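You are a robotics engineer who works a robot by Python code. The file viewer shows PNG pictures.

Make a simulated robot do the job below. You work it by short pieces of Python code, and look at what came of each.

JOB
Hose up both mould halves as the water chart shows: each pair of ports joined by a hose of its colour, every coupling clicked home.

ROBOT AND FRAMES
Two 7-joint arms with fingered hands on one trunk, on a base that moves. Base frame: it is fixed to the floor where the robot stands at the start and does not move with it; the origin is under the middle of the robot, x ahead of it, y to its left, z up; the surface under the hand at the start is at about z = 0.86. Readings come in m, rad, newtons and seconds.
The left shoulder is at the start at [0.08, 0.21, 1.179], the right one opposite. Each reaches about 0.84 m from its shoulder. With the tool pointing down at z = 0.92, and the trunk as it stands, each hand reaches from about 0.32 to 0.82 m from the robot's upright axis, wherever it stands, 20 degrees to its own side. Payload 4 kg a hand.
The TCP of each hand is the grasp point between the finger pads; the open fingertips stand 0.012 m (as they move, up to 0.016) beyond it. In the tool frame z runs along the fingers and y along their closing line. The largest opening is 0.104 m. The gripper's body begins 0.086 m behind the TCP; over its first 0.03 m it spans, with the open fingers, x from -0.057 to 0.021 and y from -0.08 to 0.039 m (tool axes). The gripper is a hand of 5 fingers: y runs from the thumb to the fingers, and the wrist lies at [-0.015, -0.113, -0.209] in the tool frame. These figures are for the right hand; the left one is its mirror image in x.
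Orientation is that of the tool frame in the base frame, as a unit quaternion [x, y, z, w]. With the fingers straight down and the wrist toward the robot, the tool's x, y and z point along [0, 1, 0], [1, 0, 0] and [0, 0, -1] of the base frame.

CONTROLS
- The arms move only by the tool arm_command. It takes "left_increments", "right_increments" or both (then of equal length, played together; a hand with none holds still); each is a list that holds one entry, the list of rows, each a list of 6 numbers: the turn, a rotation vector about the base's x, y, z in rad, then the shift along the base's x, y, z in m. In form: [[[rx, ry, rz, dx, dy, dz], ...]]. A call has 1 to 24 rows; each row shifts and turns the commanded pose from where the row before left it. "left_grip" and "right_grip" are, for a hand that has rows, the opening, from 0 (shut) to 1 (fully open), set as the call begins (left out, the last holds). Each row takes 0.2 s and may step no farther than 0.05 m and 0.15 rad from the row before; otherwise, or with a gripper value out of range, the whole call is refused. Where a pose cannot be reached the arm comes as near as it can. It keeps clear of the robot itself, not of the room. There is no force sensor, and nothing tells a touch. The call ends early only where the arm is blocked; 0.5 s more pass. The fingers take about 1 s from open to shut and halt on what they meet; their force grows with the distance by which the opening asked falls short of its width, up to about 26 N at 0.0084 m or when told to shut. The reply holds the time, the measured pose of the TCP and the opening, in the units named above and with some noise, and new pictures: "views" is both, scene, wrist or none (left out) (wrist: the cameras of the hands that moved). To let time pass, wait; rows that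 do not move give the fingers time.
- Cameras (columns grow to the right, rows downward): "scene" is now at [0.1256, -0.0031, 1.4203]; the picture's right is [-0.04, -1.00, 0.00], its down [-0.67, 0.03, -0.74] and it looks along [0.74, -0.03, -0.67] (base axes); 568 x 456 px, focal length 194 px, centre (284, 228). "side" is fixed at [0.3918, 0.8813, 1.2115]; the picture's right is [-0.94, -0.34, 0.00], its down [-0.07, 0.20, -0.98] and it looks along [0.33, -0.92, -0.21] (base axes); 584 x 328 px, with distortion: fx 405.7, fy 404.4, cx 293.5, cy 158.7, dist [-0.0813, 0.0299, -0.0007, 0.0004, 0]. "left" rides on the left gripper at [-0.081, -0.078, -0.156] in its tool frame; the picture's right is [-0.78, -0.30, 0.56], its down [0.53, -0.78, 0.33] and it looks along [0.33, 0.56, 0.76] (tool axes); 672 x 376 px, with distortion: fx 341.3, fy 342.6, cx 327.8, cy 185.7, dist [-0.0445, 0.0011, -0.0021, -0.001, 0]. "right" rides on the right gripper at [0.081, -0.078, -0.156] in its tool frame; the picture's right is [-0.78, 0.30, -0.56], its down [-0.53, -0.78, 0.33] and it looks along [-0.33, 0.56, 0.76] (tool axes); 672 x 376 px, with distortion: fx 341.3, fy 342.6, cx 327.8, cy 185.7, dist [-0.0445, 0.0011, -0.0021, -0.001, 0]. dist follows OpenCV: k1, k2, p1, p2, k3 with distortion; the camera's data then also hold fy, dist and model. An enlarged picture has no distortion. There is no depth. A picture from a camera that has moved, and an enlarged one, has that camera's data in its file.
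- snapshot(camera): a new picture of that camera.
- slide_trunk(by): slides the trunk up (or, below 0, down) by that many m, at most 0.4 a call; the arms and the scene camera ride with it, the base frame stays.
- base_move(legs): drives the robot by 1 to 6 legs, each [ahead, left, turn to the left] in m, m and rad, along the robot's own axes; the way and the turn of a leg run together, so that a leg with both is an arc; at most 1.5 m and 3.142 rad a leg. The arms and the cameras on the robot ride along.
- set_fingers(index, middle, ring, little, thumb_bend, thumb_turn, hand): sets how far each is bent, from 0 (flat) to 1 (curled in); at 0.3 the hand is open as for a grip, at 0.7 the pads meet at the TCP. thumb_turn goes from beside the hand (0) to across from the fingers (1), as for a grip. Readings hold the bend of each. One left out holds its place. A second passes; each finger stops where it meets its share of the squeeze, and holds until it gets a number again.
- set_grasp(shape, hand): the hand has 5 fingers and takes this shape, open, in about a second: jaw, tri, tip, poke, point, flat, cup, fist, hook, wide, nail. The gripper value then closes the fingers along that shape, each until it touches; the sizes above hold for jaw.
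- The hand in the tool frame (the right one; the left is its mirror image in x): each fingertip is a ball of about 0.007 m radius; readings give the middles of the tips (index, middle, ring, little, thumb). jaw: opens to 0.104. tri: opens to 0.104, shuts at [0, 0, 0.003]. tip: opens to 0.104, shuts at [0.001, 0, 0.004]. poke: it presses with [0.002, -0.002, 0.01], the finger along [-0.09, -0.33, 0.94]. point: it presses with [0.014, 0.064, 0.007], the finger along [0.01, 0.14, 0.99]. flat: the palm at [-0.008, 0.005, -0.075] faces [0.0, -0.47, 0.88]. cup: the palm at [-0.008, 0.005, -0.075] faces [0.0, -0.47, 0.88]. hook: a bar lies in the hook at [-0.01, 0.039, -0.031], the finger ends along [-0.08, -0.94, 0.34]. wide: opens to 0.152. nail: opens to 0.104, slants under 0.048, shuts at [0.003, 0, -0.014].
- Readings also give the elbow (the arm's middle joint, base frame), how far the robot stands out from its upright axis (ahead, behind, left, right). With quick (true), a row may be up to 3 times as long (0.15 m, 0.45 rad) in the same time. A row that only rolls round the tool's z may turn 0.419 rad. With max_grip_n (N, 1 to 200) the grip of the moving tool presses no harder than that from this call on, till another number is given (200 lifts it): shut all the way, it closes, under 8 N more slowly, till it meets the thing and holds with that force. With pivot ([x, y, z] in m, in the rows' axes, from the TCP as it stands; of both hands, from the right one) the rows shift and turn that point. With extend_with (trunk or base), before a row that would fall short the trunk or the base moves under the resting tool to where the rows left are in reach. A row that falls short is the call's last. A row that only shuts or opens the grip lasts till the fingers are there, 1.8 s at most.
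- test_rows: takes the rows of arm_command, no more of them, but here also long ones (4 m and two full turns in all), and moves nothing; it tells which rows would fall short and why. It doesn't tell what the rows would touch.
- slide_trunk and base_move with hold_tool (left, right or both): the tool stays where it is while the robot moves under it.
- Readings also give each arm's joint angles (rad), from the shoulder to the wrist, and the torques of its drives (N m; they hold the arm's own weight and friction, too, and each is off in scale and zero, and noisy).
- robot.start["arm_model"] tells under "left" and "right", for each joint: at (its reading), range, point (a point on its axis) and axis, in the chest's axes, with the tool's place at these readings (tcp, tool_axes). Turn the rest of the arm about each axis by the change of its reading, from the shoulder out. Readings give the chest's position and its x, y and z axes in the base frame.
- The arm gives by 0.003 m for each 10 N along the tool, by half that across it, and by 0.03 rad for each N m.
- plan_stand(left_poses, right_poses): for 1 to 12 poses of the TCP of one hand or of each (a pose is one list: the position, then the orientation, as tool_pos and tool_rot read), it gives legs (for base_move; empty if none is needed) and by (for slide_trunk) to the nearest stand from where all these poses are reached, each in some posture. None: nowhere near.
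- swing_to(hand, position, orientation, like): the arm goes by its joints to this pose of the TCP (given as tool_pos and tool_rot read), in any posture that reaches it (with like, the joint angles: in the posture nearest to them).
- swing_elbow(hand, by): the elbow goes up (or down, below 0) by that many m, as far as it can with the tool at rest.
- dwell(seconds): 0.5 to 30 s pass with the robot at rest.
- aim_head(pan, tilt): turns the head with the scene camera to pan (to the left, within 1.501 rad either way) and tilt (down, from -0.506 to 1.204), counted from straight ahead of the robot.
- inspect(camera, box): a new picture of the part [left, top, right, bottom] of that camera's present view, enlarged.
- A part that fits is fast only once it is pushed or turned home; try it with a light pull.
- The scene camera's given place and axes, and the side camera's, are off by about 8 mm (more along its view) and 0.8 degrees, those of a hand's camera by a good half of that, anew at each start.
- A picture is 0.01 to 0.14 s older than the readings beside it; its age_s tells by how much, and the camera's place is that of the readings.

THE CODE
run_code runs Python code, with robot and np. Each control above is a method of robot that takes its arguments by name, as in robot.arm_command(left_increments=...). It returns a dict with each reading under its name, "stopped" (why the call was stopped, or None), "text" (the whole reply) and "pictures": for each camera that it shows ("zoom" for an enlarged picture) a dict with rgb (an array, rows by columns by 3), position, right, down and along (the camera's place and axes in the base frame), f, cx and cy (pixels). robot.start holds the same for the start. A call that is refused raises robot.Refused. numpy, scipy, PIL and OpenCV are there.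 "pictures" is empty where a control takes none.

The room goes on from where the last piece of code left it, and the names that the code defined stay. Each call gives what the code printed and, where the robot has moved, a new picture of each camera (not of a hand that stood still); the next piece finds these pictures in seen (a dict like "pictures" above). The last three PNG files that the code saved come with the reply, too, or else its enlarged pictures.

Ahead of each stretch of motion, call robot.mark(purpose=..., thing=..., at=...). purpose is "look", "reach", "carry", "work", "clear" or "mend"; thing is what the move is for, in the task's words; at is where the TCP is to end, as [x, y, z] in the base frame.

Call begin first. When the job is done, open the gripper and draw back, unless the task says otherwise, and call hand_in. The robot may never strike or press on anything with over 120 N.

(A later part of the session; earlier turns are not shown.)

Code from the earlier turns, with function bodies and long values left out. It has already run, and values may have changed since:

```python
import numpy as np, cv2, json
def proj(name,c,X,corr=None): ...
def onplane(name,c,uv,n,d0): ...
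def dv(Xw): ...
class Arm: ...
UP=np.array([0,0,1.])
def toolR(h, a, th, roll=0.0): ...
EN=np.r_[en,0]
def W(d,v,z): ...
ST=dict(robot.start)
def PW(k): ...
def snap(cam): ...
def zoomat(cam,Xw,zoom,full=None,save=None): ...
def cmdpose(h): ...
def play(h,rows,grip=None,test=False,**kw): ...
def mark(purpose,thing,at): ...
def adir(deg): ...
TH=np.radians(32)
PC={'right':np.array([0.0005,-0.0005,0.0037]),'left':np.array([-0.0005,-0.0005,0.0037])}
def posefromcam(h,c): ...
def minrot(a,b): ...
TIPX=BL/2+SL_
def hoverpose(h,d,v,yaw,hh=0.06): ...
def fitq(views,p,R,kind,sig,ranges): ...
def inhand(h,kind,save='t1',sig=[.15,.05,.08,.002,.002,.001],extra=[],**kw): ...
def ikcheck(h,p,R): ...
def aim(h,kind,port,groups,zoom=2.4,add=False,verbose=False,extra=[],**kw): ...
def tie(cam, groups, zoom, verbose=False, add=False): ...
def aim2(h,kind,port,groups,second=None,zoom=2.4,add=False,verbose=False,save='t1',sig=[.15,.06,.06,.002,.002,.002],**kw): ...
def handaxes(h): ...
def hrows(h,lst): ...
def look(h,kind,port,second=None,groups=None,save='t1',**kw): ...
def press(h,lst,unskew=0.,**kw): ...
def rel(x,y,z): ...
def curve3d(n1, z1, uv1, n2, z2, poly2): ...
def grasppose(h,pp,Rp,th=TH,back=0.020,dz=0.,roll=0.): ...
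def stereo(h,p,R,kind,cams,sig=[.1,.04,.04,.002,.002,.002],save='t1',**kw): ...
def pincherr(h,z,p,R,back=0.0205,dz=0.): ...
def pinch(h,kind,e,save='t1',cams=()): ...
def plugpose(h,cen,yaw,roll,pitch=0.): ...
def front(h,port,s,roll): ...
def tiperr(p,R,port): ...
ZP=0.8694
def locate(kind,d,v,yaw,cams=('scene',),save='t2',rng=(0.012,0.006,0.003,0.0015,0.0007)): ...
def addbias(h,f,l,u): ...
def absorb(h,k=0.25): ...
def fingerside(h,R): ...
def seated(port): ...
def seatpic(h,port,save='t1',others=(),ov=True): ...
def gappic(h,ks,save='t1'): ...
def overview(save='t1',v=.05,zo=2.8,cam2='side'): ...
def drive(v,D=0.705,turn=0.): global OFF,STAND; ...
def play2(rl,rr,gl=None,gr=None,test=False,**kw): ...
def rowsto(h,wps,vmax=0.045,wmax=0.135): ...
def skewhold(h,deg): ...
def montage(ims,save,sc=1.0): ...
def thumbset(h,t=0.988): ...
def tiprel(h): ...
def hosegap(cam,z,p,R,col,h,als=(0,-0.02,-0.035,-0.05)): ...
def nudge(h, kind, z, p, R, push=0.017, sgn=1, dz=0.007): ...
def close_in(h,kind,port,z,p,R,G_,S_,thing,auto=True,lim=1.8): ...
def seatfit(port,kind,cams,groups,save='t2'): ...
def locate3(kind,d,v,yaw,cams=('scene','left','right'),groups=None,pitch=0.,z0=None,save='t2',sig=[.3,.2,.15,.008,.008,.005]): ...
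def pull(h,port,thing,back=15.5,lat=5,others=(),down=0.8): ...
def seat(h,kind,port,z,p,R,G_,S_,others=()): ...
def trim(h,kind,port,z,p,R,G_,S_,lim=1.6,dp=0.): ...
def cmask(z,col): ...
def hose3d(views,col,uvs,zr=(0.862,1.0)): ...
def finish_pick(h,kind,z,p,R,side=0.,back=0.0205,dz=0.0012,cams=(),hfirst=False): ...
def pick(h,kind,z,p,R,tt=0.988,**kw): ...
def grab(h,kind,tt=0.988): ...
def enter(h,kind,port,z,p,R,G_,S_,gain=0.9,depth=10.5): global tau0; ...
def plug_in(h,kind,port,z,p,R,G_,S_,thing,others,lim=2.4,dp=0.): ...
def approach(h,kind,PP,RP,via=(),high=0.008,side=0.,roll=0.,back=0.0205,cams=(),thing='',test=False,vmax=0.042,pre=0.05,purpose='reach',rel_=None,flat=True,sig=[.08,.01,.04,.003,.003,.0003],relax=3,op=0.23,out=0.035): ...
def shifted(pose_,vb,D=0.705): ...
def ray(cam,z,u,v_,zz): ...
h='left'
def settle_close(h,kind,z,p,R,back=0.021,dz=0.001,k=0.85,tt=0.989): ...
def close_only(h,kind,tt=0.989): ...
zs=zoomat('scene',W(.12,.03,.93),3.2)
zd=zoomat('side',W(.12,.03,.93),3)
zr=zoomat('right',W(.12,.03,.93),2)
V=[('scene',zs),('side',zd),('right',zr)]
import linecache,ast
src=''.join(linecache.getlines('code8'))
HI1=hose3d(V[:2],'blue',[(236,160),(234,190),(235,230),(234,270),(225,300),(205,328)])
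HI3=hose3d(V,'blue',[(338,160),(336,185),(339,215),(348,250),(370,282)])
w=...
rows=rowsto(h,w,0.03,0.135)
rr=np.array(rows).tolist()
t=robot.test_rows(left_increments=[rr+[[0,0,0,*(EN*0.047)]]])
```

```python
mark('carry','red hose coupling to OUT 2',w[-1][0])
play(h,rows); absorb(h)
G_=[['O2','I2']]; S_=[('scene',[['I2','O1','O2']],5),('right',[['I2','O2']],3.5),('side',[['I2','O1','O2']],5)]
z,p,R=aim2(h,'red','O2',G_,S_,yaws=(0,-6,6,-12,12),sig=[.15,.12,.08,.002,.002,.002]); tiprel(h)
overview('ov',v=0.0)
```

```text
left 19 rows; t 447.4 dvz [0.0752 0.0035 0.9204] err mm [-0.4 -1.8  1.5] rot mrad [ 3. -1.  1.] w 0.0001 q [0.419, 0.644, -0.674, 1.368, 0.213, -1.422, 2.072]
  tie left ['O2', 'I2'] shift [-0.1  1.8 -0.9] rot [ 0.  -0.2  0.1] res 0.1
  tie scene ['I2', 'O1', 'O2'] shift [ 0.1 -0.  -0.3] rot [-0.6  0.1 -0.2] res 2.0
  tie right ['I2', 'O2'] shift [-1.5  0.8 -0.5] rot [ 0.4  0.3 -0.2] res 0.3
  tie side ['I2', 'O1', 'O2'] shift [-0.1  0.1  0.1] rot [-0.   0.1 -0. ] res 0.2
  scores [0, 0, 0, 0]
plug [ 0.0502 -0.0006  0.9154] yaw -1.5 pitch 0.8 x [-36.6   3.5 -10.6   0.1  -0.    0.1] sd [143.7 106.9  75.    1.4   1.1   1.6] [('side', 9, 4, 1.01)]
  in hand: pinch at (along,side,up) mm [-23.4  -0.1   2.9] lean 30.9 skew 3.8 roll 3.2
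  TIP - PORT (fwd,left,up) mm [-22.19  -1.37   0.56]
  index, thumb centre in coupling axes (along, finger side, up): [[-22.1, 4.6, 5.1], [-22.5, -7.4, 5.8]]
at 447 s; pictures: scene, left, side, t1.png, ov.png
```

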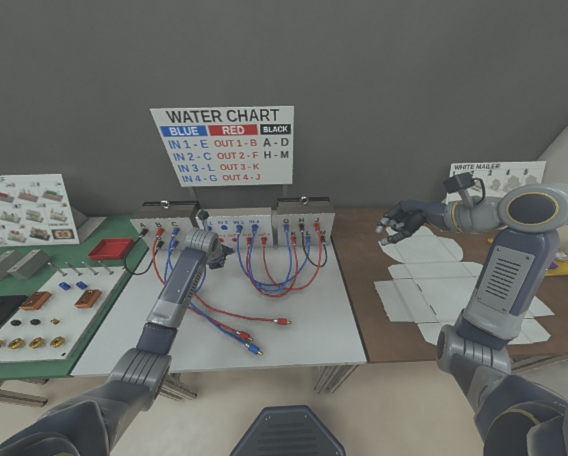

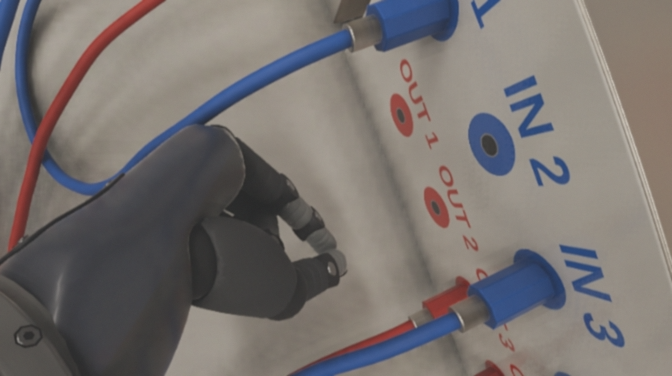

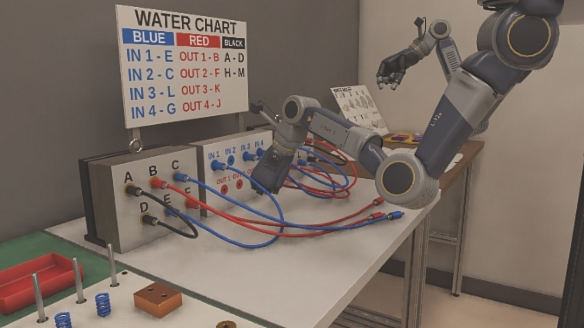

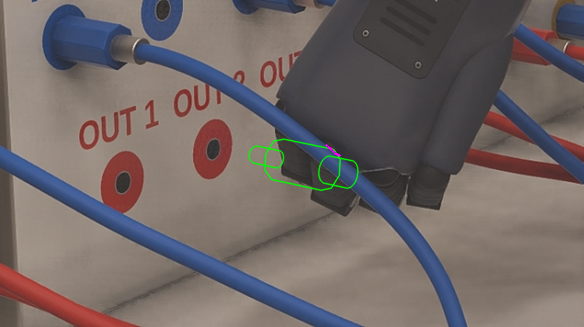

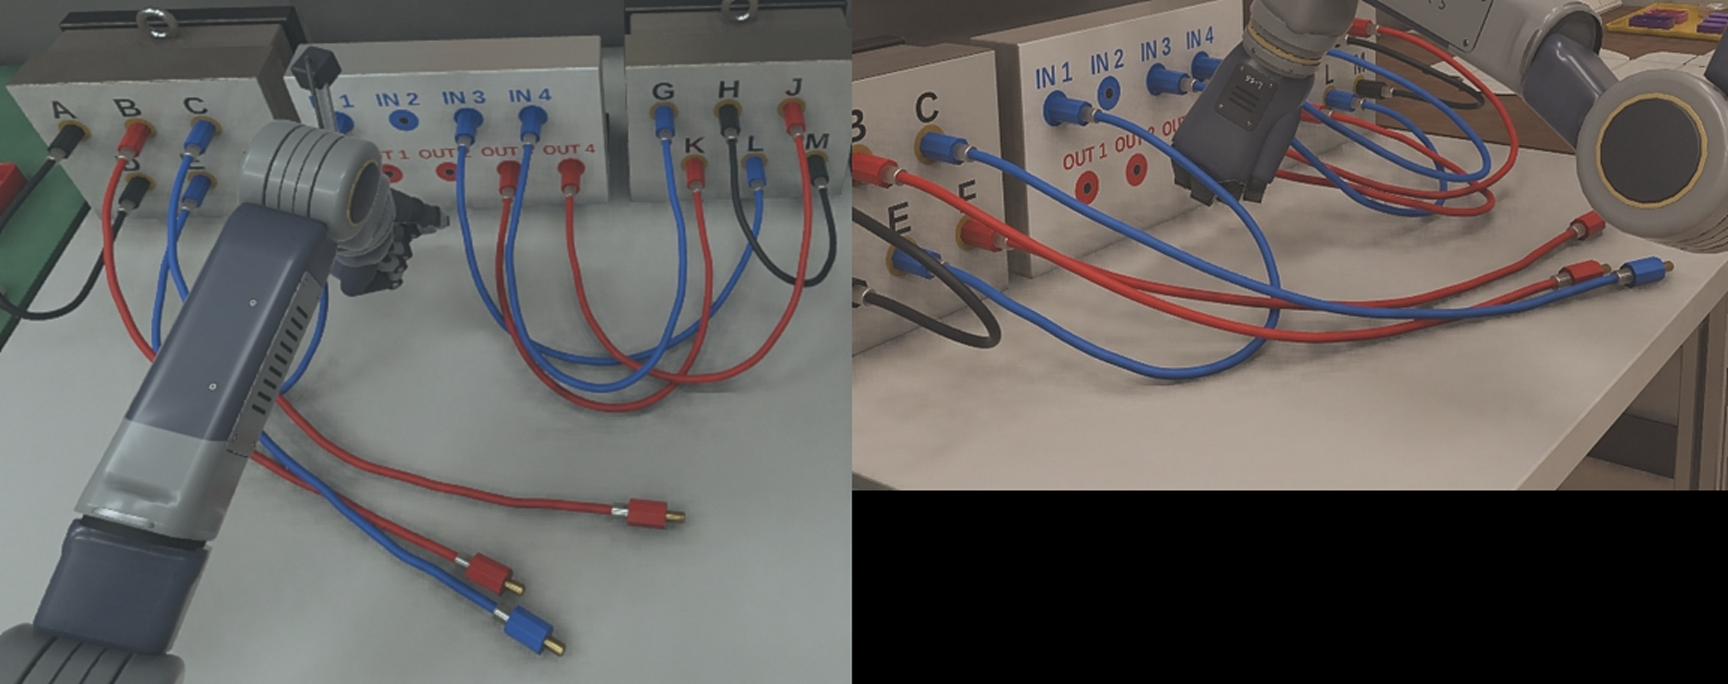

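```python
zc=snap('scene')
X0=onplane('scene',zc,(282.5,321.5),UP,ZP); print(dv(X0))
P6,R6=locate('red',*dv(X0)[:2],-96,cams=('scene','right'),save='t1')
zs=zoomat('scene',P6,5); hosegap('scene',zs,P6,R6,'red',h,als=(-.02,-.05,-.08,-.11))
print(ST['left_fingertips'],ST['left_bend'])
pc,Rc=cmdpose(h)
via=[(pc-EN*0.04+UP*0.008,Rc),(W(.20,-.003,.985),toolR(h,adir(-14),TH,np.radians(30))),(W(.275,-.08,1.0),toolR(h,adir(-58),TH,np.radians(10)))]
t=approach(h,'red',P6,R6,via=via,test=True)
```

```text
[ 0.319  -0.1865  0.8694]
plug [ 0.3197 -0.1855  0.8701] yaw -97.9 pitch 0.0 x [-24.1  -0.5 -33.   -0.9  -0.8   0.7] sd [12.4  4.7  2.9  0.1  0.   0.2] [('scene', 101, 21, 1.75), ('right', 159, 154, 0.34)]
   scene red (offset to finger side, width): [(-0.02, []), (-0.05, [(3.3, 6.0)]), (-0.08, [(3.0, 6.0)]), (-0.11, [(-42.1, 5.7), (2.4, 6.0)])]
[[-0.0025, 0.0041, 0.0023], [0.0075, -0.0035, -0.0562], [0.0249, -0.0073, -0.063], [0.036, -0.0071, -0.0688], [-0.0032, -0.0079, 0.0019]] [0.71, 0.99, 1.0, 1.0, 0.68, 1.0]
(array([ 0.74, -0.27, -0.8 ,  1.95,  0.39, -1.16, -0.02]), np.float64(0.0), np.float64(0.61))
18 every row is in reach
left fingertips at the last pose, as now bent (base frame): [[0.535, -0.133, 0.882], [0.541, -0.093, 0.925], [0.545, -0.075, 0.922], [0.549, -0.063, 0.922], [0.524, -0.129, 0.882]]
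at 447 s; pictures: scene, side, t1.png
```

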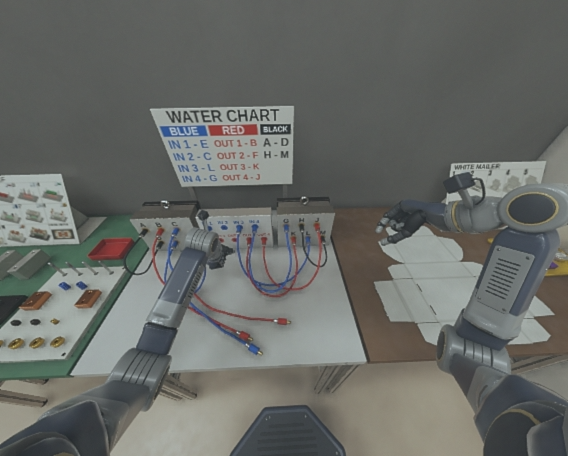

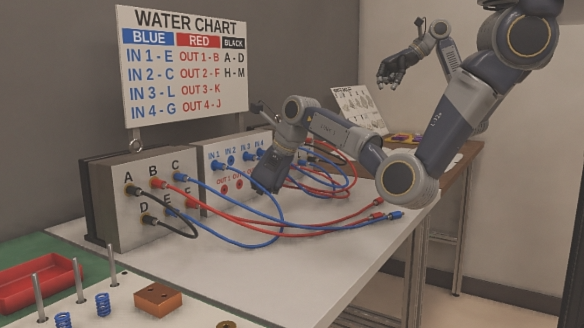

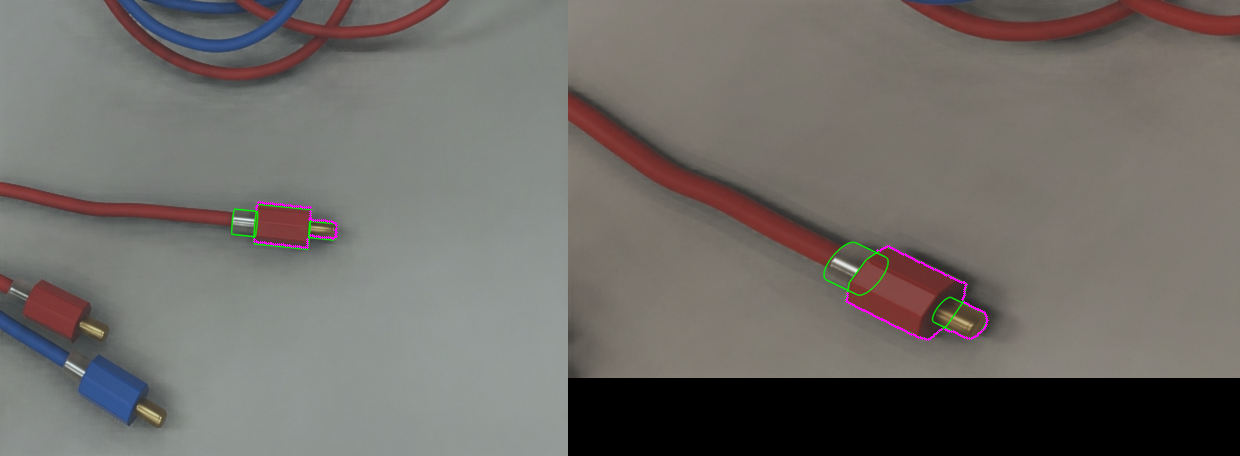

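```python
z,p,R=approach(h,'red',P6,R6,via=via,thing='slipped coupling of the red hose from F',purpose='mend',cams=())
```

```text
(array([ 0.74, -0.27, -0.8 ,  1.95,  0.39, -1.16, -0.02]), np.float64(0.0), np.float64(0.61))
left 17 rows; t 451.2 dvz [ 0.3128 -0.1611  0.8826] err mm [3.2 1.9 0.5] rot mrad [ 3. -2. -5.] w 0.0211 q [0.86, -0.293, -0.878, 1.951, 0.382, -1.185, -0.07]
  scores [123, 126]
plug [ 0.3184 -0.1844  0.8697] yaw -98.0 pitch -0.5 x [-4.3  1.7  1.3  0.   0.  -0.1] sd [25.8  7.   2.9  0.1  0.1  0.3] [('left', 162, 150, 0.2)]
  in hand: pinch at (along,side,up) mm [-22.    3.    9.4] lean 32.4 skew 0.2 roll -4.5
pinch err [-2.4 -1.1 -8.4] [-0.0008, 0.019, 0.0043] [0.0, -0.0201, 0.0036]
at 451 s; pictures: scene, left, side, t1.png
```

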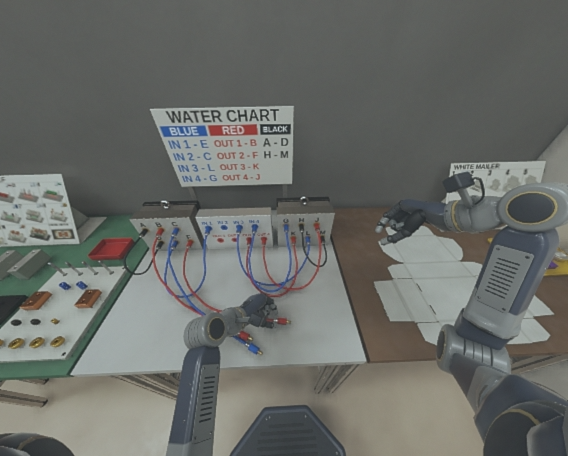

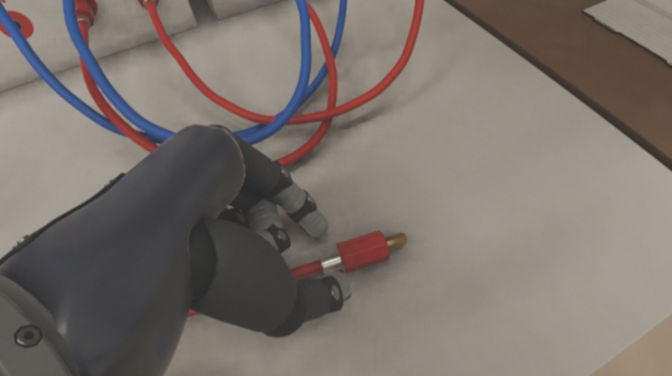

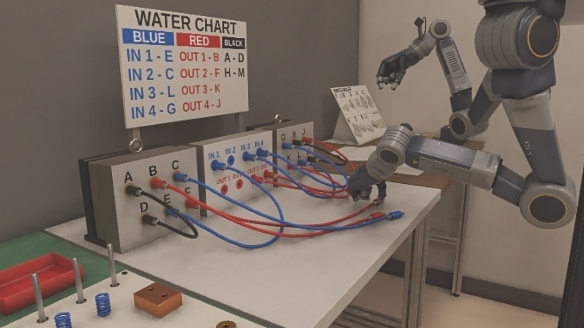

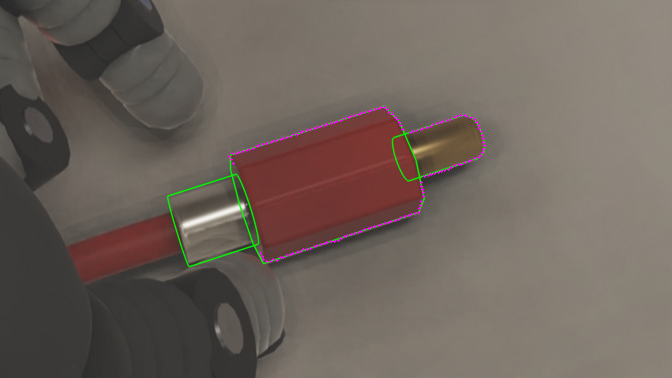

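```python
def settle(h,kind,z,p,R,back=0.021,dz=-0.0003,k=0.85):
    e=pincherr(h,z,p,R,back,dz); ez=UP*e[2]; eh=(e-ez); fs=fingerside(h,R); eh=eh-fs*(eh@fs)*(1-k)
    play(h,[[0,0,0,*r] for r in (eh*0.7+ez*0.35,eh*0.3+ez*0.65)])
    z,p,R=stereo(h,p,R,kind,[],sig=[.08,.01,.04,.003,.003,.0003],yaws=(0,-3,3)); tiprel(h)
    montage([zoomat('side',p-R[:,0]*0.015,6)['rgb'],zoomat('right' if h=='left' else 'left',p-R[:,0]*0.015,6)['rgb']],'t3')
    return z,p,R
z,p,R=settle(h,'red',z,p,R)
```

```text
left 2 rows; t 452.0 dvz [ 0.3155 -0.1635  0.8737] err mm [ 1.9 -0.3  1.4] rot mrad [ 2. -2. -4.] w 0.0211 q [0.85, -0.318, -0.853, 1.93, 0.384, -1.155, -0.103]
  scores [122, 122]
plug [ 0.3191 -0.1851  0.8695] yaw -98.1 pitch -0.4 x [-2.   0.3  1.5  0.   0.  -0.1] sd [27.4  7.2  3.   0.1  0.1  0.3] [('left', 161, 154, 0.21)]
  in hand: pinch at (along,side,up) mm [-20.   -0.1   0.3] lean 32.3 skew 0.1 roll -5.6
  index, thumb centre in coupling axes (along, finger side, up): [[-19.3, 19.4, -0.0], [-20.5, -19.7, 0.1]]
at 452 s; pictures: scene, left, side, t1.png, t3.png
```

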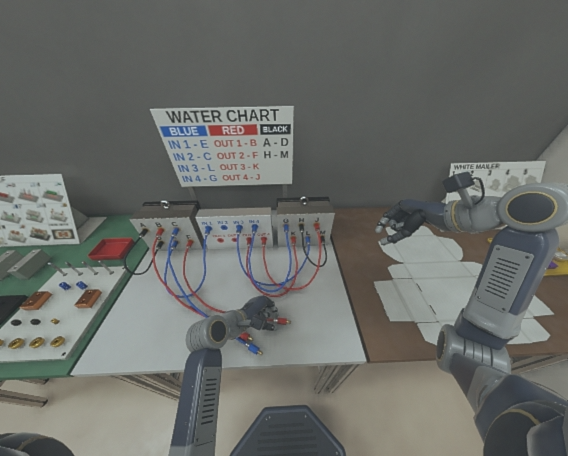

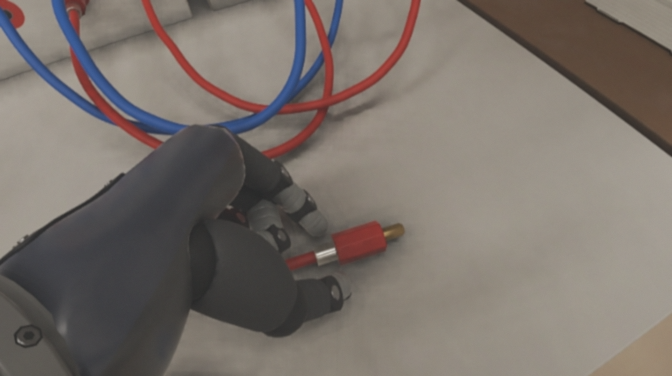

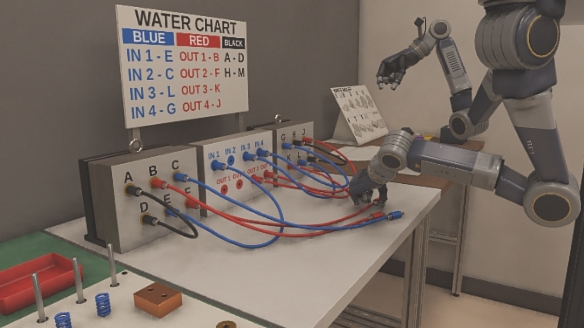

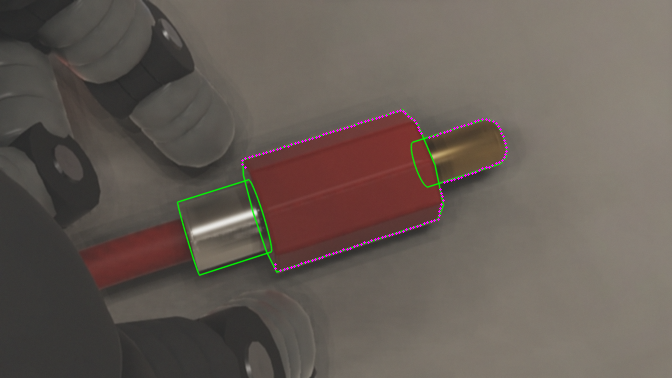

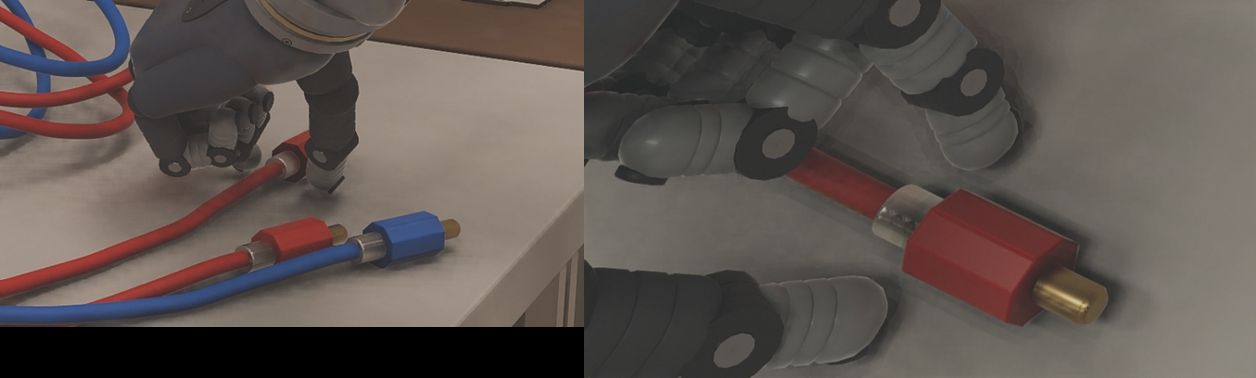

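```python
a_=R[:,0].copy(); a_[2]=0
play(h,[[0,0,0,*(-a_*0.0014)]])
z,p,R=stereo(h,p,R,'red',[],sig=[.08,.01,.04,.003,.003,.0003],yaws=(0,-3,3)); tiprel(h)
e=pincherr(h,z,p,R,0.021,0.); print(e@R[:,0],e[2])
if -0.0006<e@R[:,0]<0.002 and abs(e[2])<0.0012: z,p,R=close_only(h,'red',0.989)
```

```text
left 1 rows; t 452.4 dvz [ 0.3144 -0.1625  0.8734] err mm [ 2.9 -0.7  1.1] rot mrad [ 2. -2. -5.] w 0.0211 q [0.852, -0.311, -0.855, 1.927, 0.389, -1.157, -0.103]
  scores [129, 127]
plug [ 0.3188 -0.1853  0.8696] yaw -98.1 pitch -0.3 x [-24.4  -0.7  -0.3   0.    0.   -0. ] sd [49.1  6.7  3.1  0.1  0.1  0.2] [('left', 164, 148, 0.16)]
  in hand: pinch at (along,side,up) mm [-21.3   0.4   1. ] lean 32.1 skew 0.1 roll -1.8
  index, thumb centre in coupling axes (along, finger side, up): [[-20.7, 19.9, 0.6], [-21.8, -19.2, 0.8]]
0.00028995386083337016 -0.0009908266362920193
left 1 rows; t 453.9 dvz [ 0.3145 -0.1625  0.8733] err mm [ 2.8 -0.7  1. ] rot mrad [ 2. -2. -5.] w 0.0035 q [0.852, -0.312, -0.853, 1.927, 0.387, -1.157, -0.103]
  tips [[-0.0104, 0.0081, 0.0047], [0.0002, -0.0084, 0.0025]] gap 0.0197
  scores [129, 128, 126, 127]
plug [ 0.3202 -0.1845  0.8699] yaw -106.0 pitch 0.8 x [-11.3  -0.8  -0.3   0.    0.   -0.1] sd [58.4  9.   3.9  0.1  0.2  0.4] [('left', 168, 150, 0.19)]
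  in hand: pinch at (along,side,up) mm [-21.   -0.8   1.5] lean 31.0 skew -7.8 roll -2.6
  index, thumb centre in coupling axes (along, finger side, up): [[-13.3, 8.8, 5.7], [-21.2, -8.9, 2.2]]
  thumb set: tips [-0.0019, 0.01, 0.0046] [-0.0042, -0.0103, 0.0035] w 0.0055
  scores [129, 128, 128, 126]
plug [ 0.3149 -0.188   0.8694] yaw -88.8 pitch -0.0 x [-0.   1.5  1.2 -0.  -0.   0. ] sd [33.9  9.5  5.1  0.2  0.3  0.5] [('left', 154, 145, 0.14)]
  in hand: pinch at (along,side,up) mm [-23.9  -0.1   1. ] lean 31.8 skew 9.4 roll 5.3
  index, thumb centre in coupling axes (along, finger side, up): [[-20.5, 10.1, 0.9], [-22.5, -10.1, 3.1]]
at 455 s; pictures: scene, left, side, t1.png, t2.png
```

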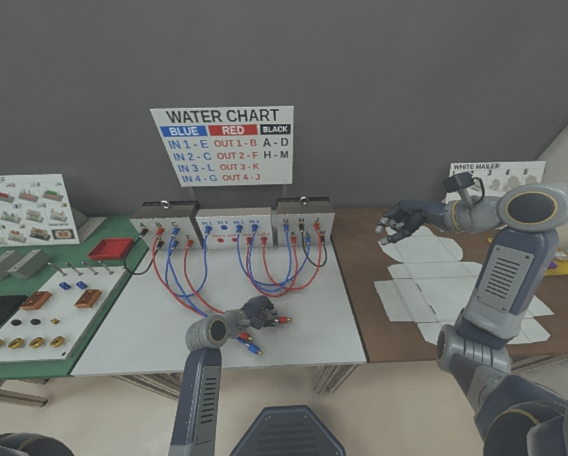

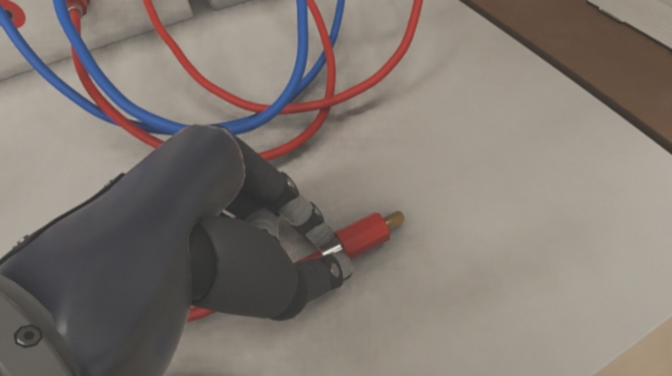

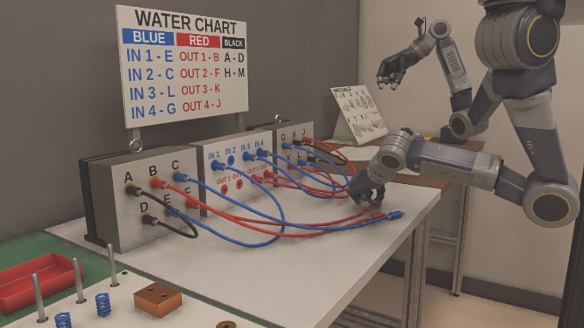

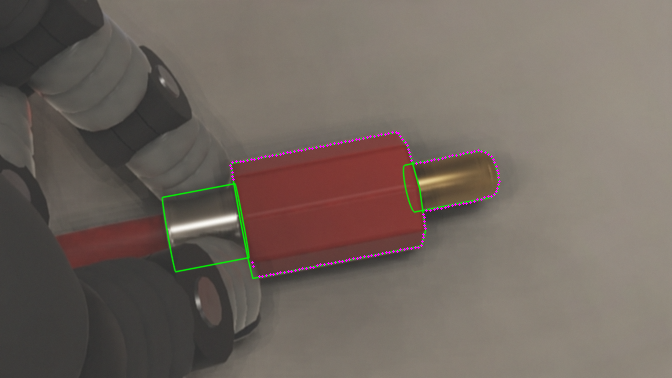

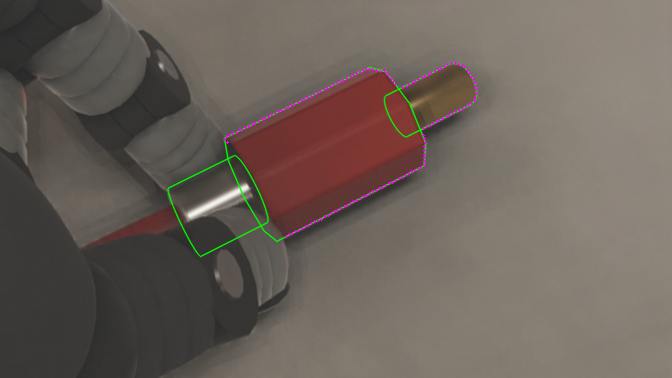

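```python
w=[plugpose(h,W(.312,-.175,.905),-86,3,2),
   plugpose(h,W(.295,-.125,.95),-68,8,2),
   plugpose(h,W(.255,-.055,.965),-40,17,2)]
rows=rowsto(h,w,0.025,0.11); print(len(rows))
t=robot.test_rows(left_increments=[np.array(rows).tolist()]); print(t['text'][:30])
if 'every row' in t['text']:
    mark('carry','red hose coupling to OUT 2',front(h,'O2',0.022,35)[0])
    play(h,rows); absorb(h)
    print(ST[h+'_fingertips'][0],ST[h+'_fingertips'][4])
    z,p,R=inhand(h,'red',save='t1',yaws=(0,-7,7,-14,14),sig=[.15,.12,.08,.002,.002,.002]); tiprel(h)
    overview('ov',v=0.0)
```

```text
10
every row is in reach
left fin
left 10 rows; t 457.8 dvz [ 0.2716 -0.0376  0.9675] err mm [ 2.2 -1.  -0. ] rot mrad [1. 2. 5.] w 0.0056 q [1.023, 0.016, -1.011, 2.183, 0.134, -1.531, 1.025]
[-0.0019, 0.01, 0.0046] [-0.0042, -0.0103, 0.0035]
  scores [123, 125, 119, 134]
plug [ 0.2539 -0.0535  0.9695] yaw -38.0 pitch 5.9 x [-6.1  1.7  1.  -0.1 -0.1  0.2] sd [32.3 14.2  8.5  0.3  0.5  0.8] [('left', 147, 143, 0.07)]
  in hand: pinch at (along,side,up) mm [-23.1   1.6  -1.6] lean 27.4 skew 9.9 roll 7.8
  index, thumb centre in coupling axes (along, finger side, up): [[-19.7, 11.4, -2.0], [-21.6, -8.8, 0.0]]
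at 458 s; pictures: scene, left, side, t1.png, ov.png
```

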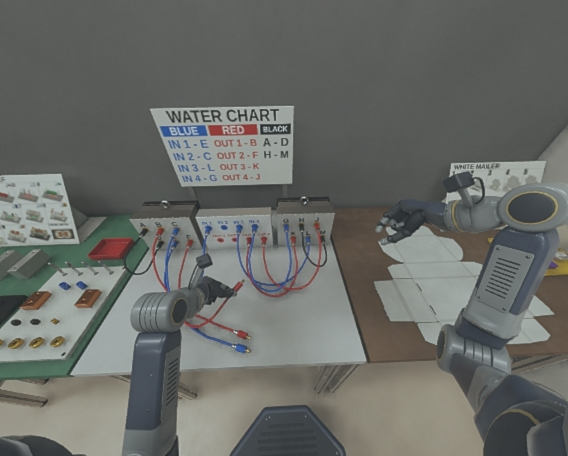

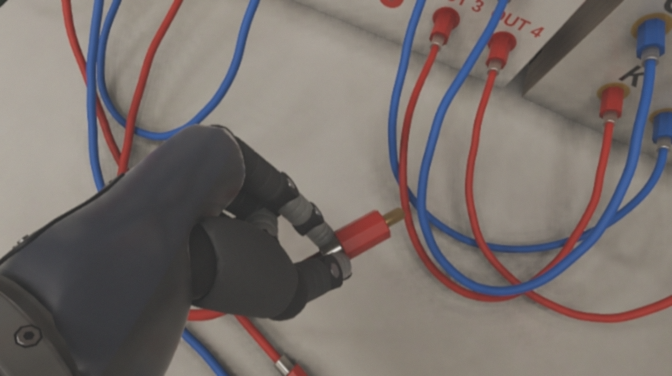

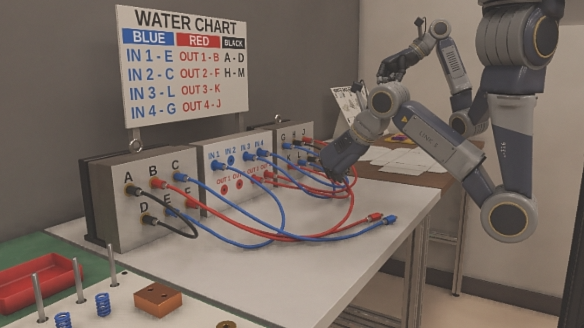

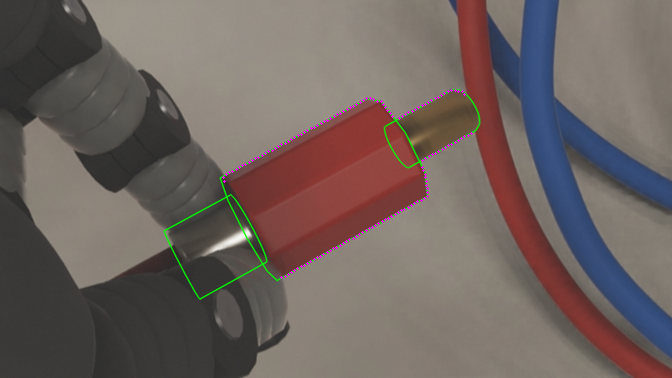

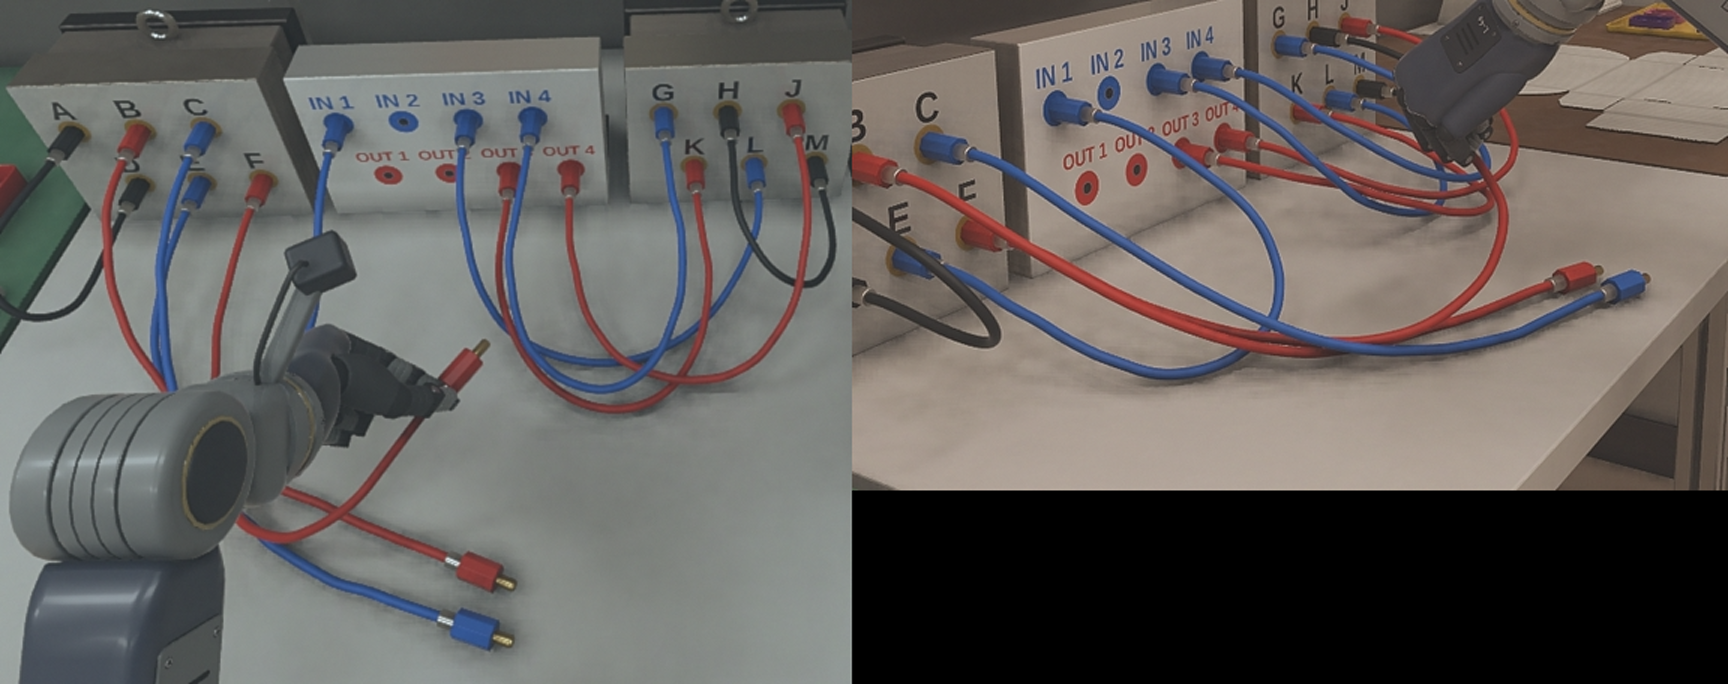

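```python
w=[plugpose(h,W(.195,-.008,.962),-14,29),
   plugpose(h,W(.138,.005,.94),-2,34),
   plugpose(h,W(.085,.002,.92),0,35),
   front(h,'O2',0.022,35)]
rows=rowsto(h,w,0.027,0.11); print(len(rows))
t=robot.test_rows(left_increments=[np.array(rows).tolist()+[[0,0,0,*(EN*0.047)]]]); print(t['text'][:30])
if 'every row' in t['text']:
    play(h,rows); absorb(h)
    G_=[['O2','I2']]; S_=[('scene',[['I2','O1']],5),('right',[['I2','O2']],3.5)]
    z,p,R=aim2(h,'red','O2',G_,S_,yaws=(0,-6,6,-12,12),sig=[.15,.12,.08,.002,.002,.002]); tiprel(h)
    overview('ov',v=0.0)
```

```text
11
every row is in reach
left fin
left 11 rows; t 461.0 dvz [0.0752 0.0032 0.9149] err mm [0.  0.7 0. ] rot mrad [ 4. -4.  1.] w 0.0056 q [0.511, 0.691, -0.81, 1.347, 0.33, -1.372, 2.016]
  tie left ['O2', 'I2'] shift [-0.2  2.3  0.8] rot [ 1.6  0.6 -0.4] res 0.4
  tie scene ['I2', 'O1'] shift [0.1 0.1 0. ] rot [ 0.1 -0.1 -0. ] res 0.1
  tie right ['I2', 'O2'] shift [ 0.3 -0.2 -0.2] rot [ 0.1  0.  -0. ] res 0.1
  scores [137, 134, 134, 119]
plug [ 0.0491 -0.0006  0.9123] yaw -0.7 pitch -0.2 x [ 1.6 -4.3 -2.1  0.   0.1 -0.1] sd [11.2  2.9  2.4  0.   0.   0. ] [('left', 158, 154, 0.16), ('scene', 41, 33, 0.53), ('right', 138, 138, 0.11)]
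  in hand: pinch at (along,side,up) mm [-23.7   0.4   0.6] lean 28.0 skew 9.5 roll 5.3
  TIP - PORT (fwd,left,up) mm [-21.05  -0.88  -2.96]
  index, thumb centre in coupling axes (along, finger side, up): [[-20.3, 10.6, 0.4], [-22.1, -9.7, 2.4]]
at 461 s; pictures: scene, left, side, t1.png, ov.png
```

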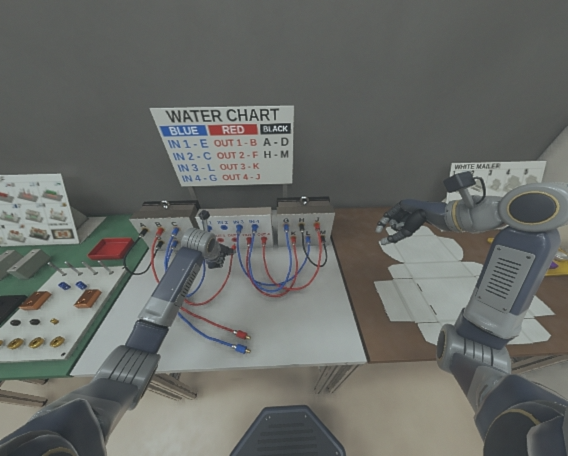

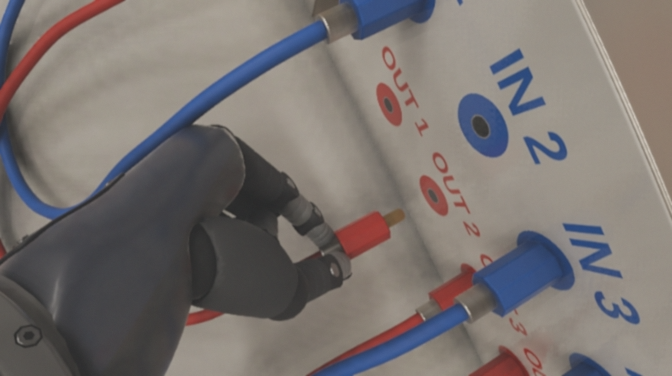

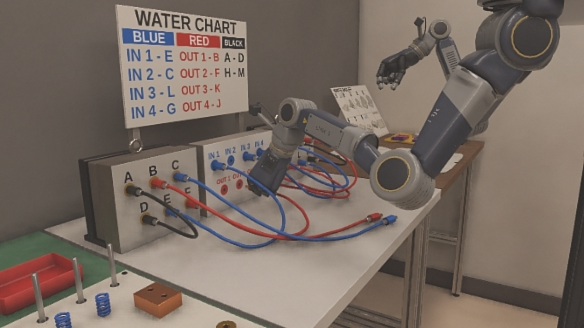

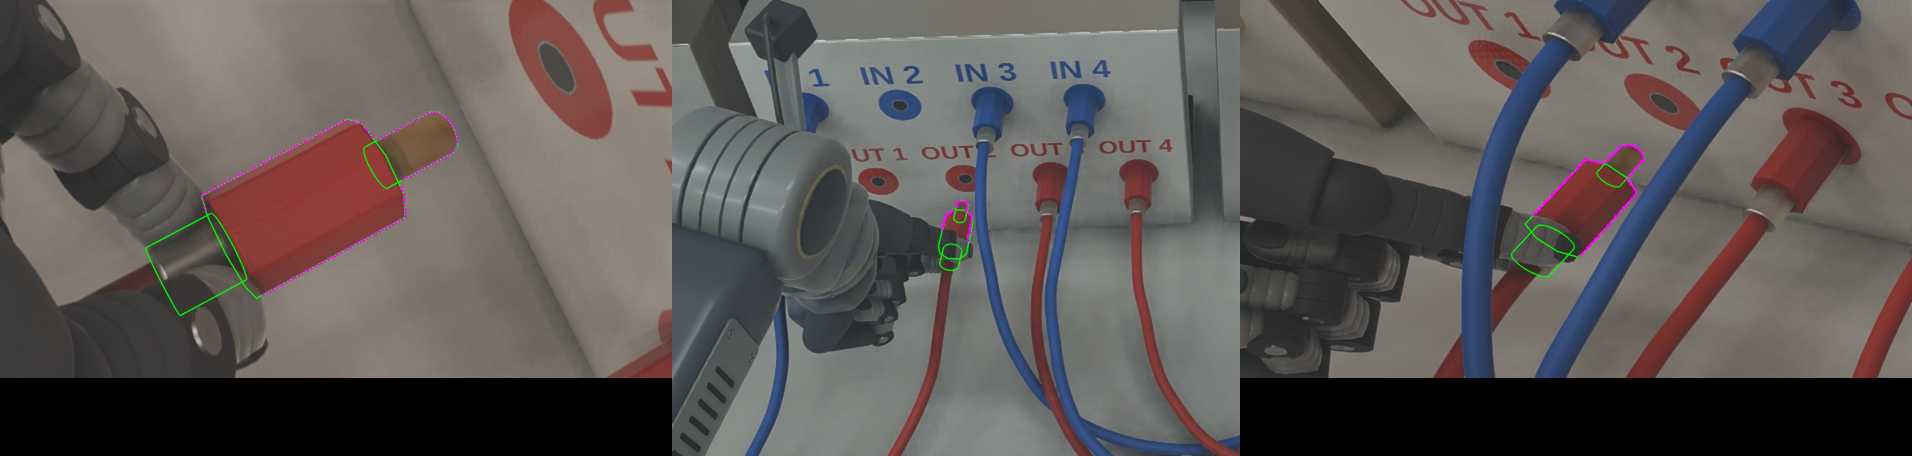

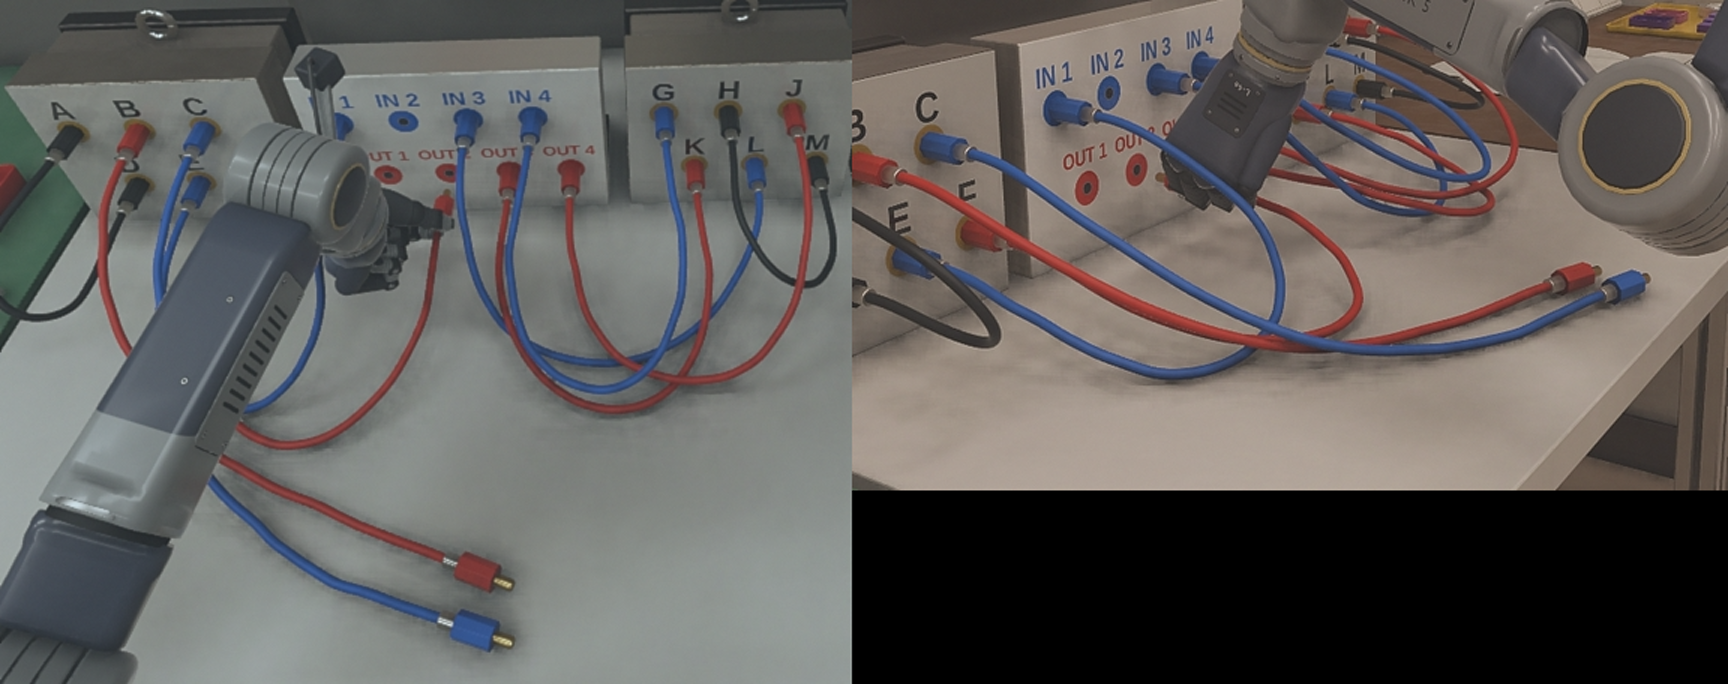

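```python
import cv2
from PIL import Image
def preview(h,port,z,p,R,polys,cams,extra=0.014,save='t3'):
    # draws the obstacles shifted back by the travel still to come, in the present pictures
    tip=p+R[:,0]*TIPX; dR=minrot(R[:,0],EN); tgt=PW(port)+EN*extra; ims=[]
    for cam,zo in cams:
        zz=zoomat(cam,p-R[:,0]*0.03+UP*0.035,zo) if zo else snap(cam); im=zz['rgb'].copy()
        for X in polys:
            Y=(np.array(X)-tgt)@dR+tip; uv=proj(cam,zz,Y)
            for a,b in zip(uv[:-1],uv[1:]): cv2.line(im,tuple(int(x) for x in a),tuple(int(x) for x in b),(0,255,0),1)
            for a in uv: cv2.circle(im,tuple(int(x) for x in a),3,(255,255,0),1)
        ims.append(im)
    montage(ims,save)
    pt,Rt=posefromcam(h,z)
    for X in polys:
        L=((np.array(X)-tgt)@dR+tip-pt)@Rt
        if h=='left': L[:,0]*=-1
        print((L*1000).round(0).astype(int).tolist())
I1p=[W(0,.09,.985),W(.028,.09,.985),W(.04,.09,.985),W(.065,.089,.98),W(.093,.087,.969),W(.122,.085,.95),W(.15,.085,.923)]
I3p=[W(0,-.03,.985),W(.028,-.03,.985),W(.04,-.03,.985)]+[W(*x) for x in HI3[:4]]
preview(h,'O2',z,p,R,[I1p,I3p],[('left',0),('scene',4),('side',4)])
```

```text
[[79, 39, -77], [55, 34, -90], [44, 32, -96], [20, 30, -103], [-10, 30, -107], [-44, 34, -107], [-81, 45, -101]]
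[[61, -58, -9], [37, -63, -22], [27, -65, -27], [3, -67, -35], [-28, -67, -39], [-62, -67, -36], [-101, -65, -24]]
at 461 s; pictures: t3.png
```

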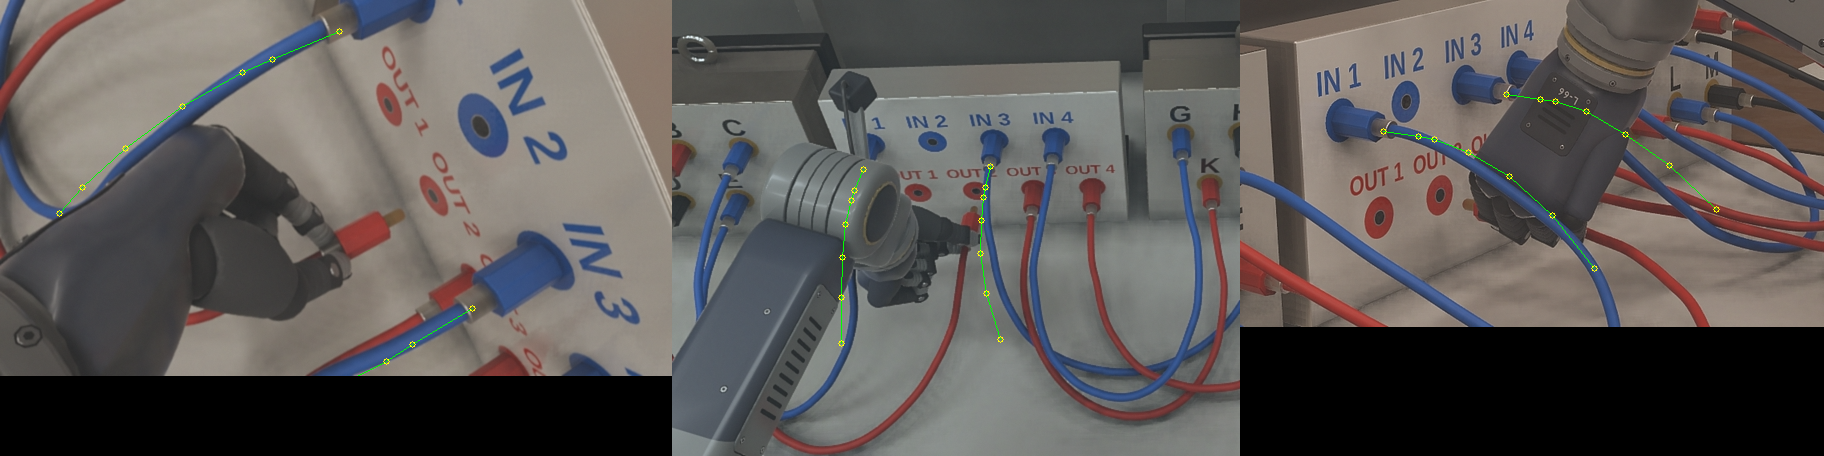

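```python
G_=[['O2','I2'],['O1']]; S_=[('scene',[['I2','O1']],5),('right',[['I2','O2']],3.5)]
z,p,R=plug_in(h,'red','O2',z,p,R,G_,S_,'red hose coupling',('right',))
```

```text
left 3 rows; t 462.2 dvz [0.0583 0.0039 0.9163] err mm [-0.3  0.9 -1.4] rot mrad [-4.  4. -3.] w 0.0056 q [0.471, 0.74, -0.785, 1.271, 0.353, -1.349, 2.019]
  tie left ['O2', 'I2', 'O1'] shift [0.4 1.  0.5] rot [-1.1  1.3  0.4] res 0.3
  tie scene ['I2'] shift [-0.   0.1  0.1] rot [0. 0. 0.] res 0.0
  tie right ['I2', 'O2'] shift [-0.3 -1.1 -1.4] rot [ 0.2  0.3 -0.2] res 0.3
  scores [131, 131, 131, 130]
plug [ 0.0322 -0.0002  0.9145] yaw -0.1 pitch -0.2 x [-0. -0. -0. -0.  0. -0.] sd [11.3  3.3  2.6  0.   0.   0. ] [('left', 159, 155, 0.14), ('scene', 33, 21, 0.49), ('right', 127, 126, 0.11)]
  in hand: pinch at (along,side,up) mm [-23.7   0.4   0.6] lean 27.9 skew 9.6 roll 5.2
  TIP - PORT (fwd,left,up) mm [-4.12 -0.28 -0.73]
  index, thumb centre in coupling axes (along, finger side, up): [[-20.3, 10.5, 0.5], [-22.2, -9.7, 2.5]]
left 4 rows; t 463.3 dvz [0.0455 0.0031 0.9183] err mm [-2.2  0.3 -0.5] rot mrad [-3.  4.  3.] w 0.0055 q [0.436, 0.777, -0.771, 1.203, 0.36, -1.323, 2.026]
  F fwd,thumbward,handward 5.4 1.1 0.5 idx [-0.0009, 0.0104, 0.0061] thumb [-0.0025, -0.0113, 0.0038]
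  tie left ['O2', 'I2', 'O1'] shift [ 1.5  0.2 -0.9] rot [-0.4  0.8 -0.6] res 0.3
  tie scene ['I2'] shift [-0.1  0.1 -0. ] rot [0. 0. 0.] res 0.0
  tie right ['I2'] shift [-0.1 -0.8 -1.6] rot [0. 0. 0.] res 0.1
  scores [101, 101, 101, 70]
plug [ 0.0202 -0.0004  0.9144] yaw 0.6 pitch 0.9 x [-1.7 -0.1  0.9 -0.   0.  -0. ] sd [12.1  4.9  3.9  0.1  0.   0. ] [('left', 136, 117, 0.19), ('scene', 18, 6, 1.5), ('right', 99, 88, 0.09)]
  in hand: pinch at (along,side,up) mm [-22.5   0.1   1. ] lean 27.1 skew 9.2 roll 5.0
  TIP - PORT (fwd,left,up) mm [ 7.88 -0.1  -0.32]
  rear is off (thumbward,handward) deg -0.0 -1.0
  index, thumb centre in coupling axes (along, finger side, up): [[-19.3, 10.8, -1.0], [-22.5, -10.7, 1.8]]
  press [14.4  5.3  0.5]
left 5 rows; t 464.5 dvz [0.0366 0.0017 0.9186] err mm [-7.6  2.9 -3.6] rot mrad [ 4. 17.  4.] w 0.0056 q [0.4, 0.817, -0.756, 1.134, 0.374, -1.316, 2.025]
  F fwd,thumbward,handward 21.4 4.6 -1.9 idx [-0.001, 0.0104, 0.0047] thumb [-0.0005, -0.0104, 0.0031]
at 465 s; pictures: scene, left, side, t1.png, t2.png
```

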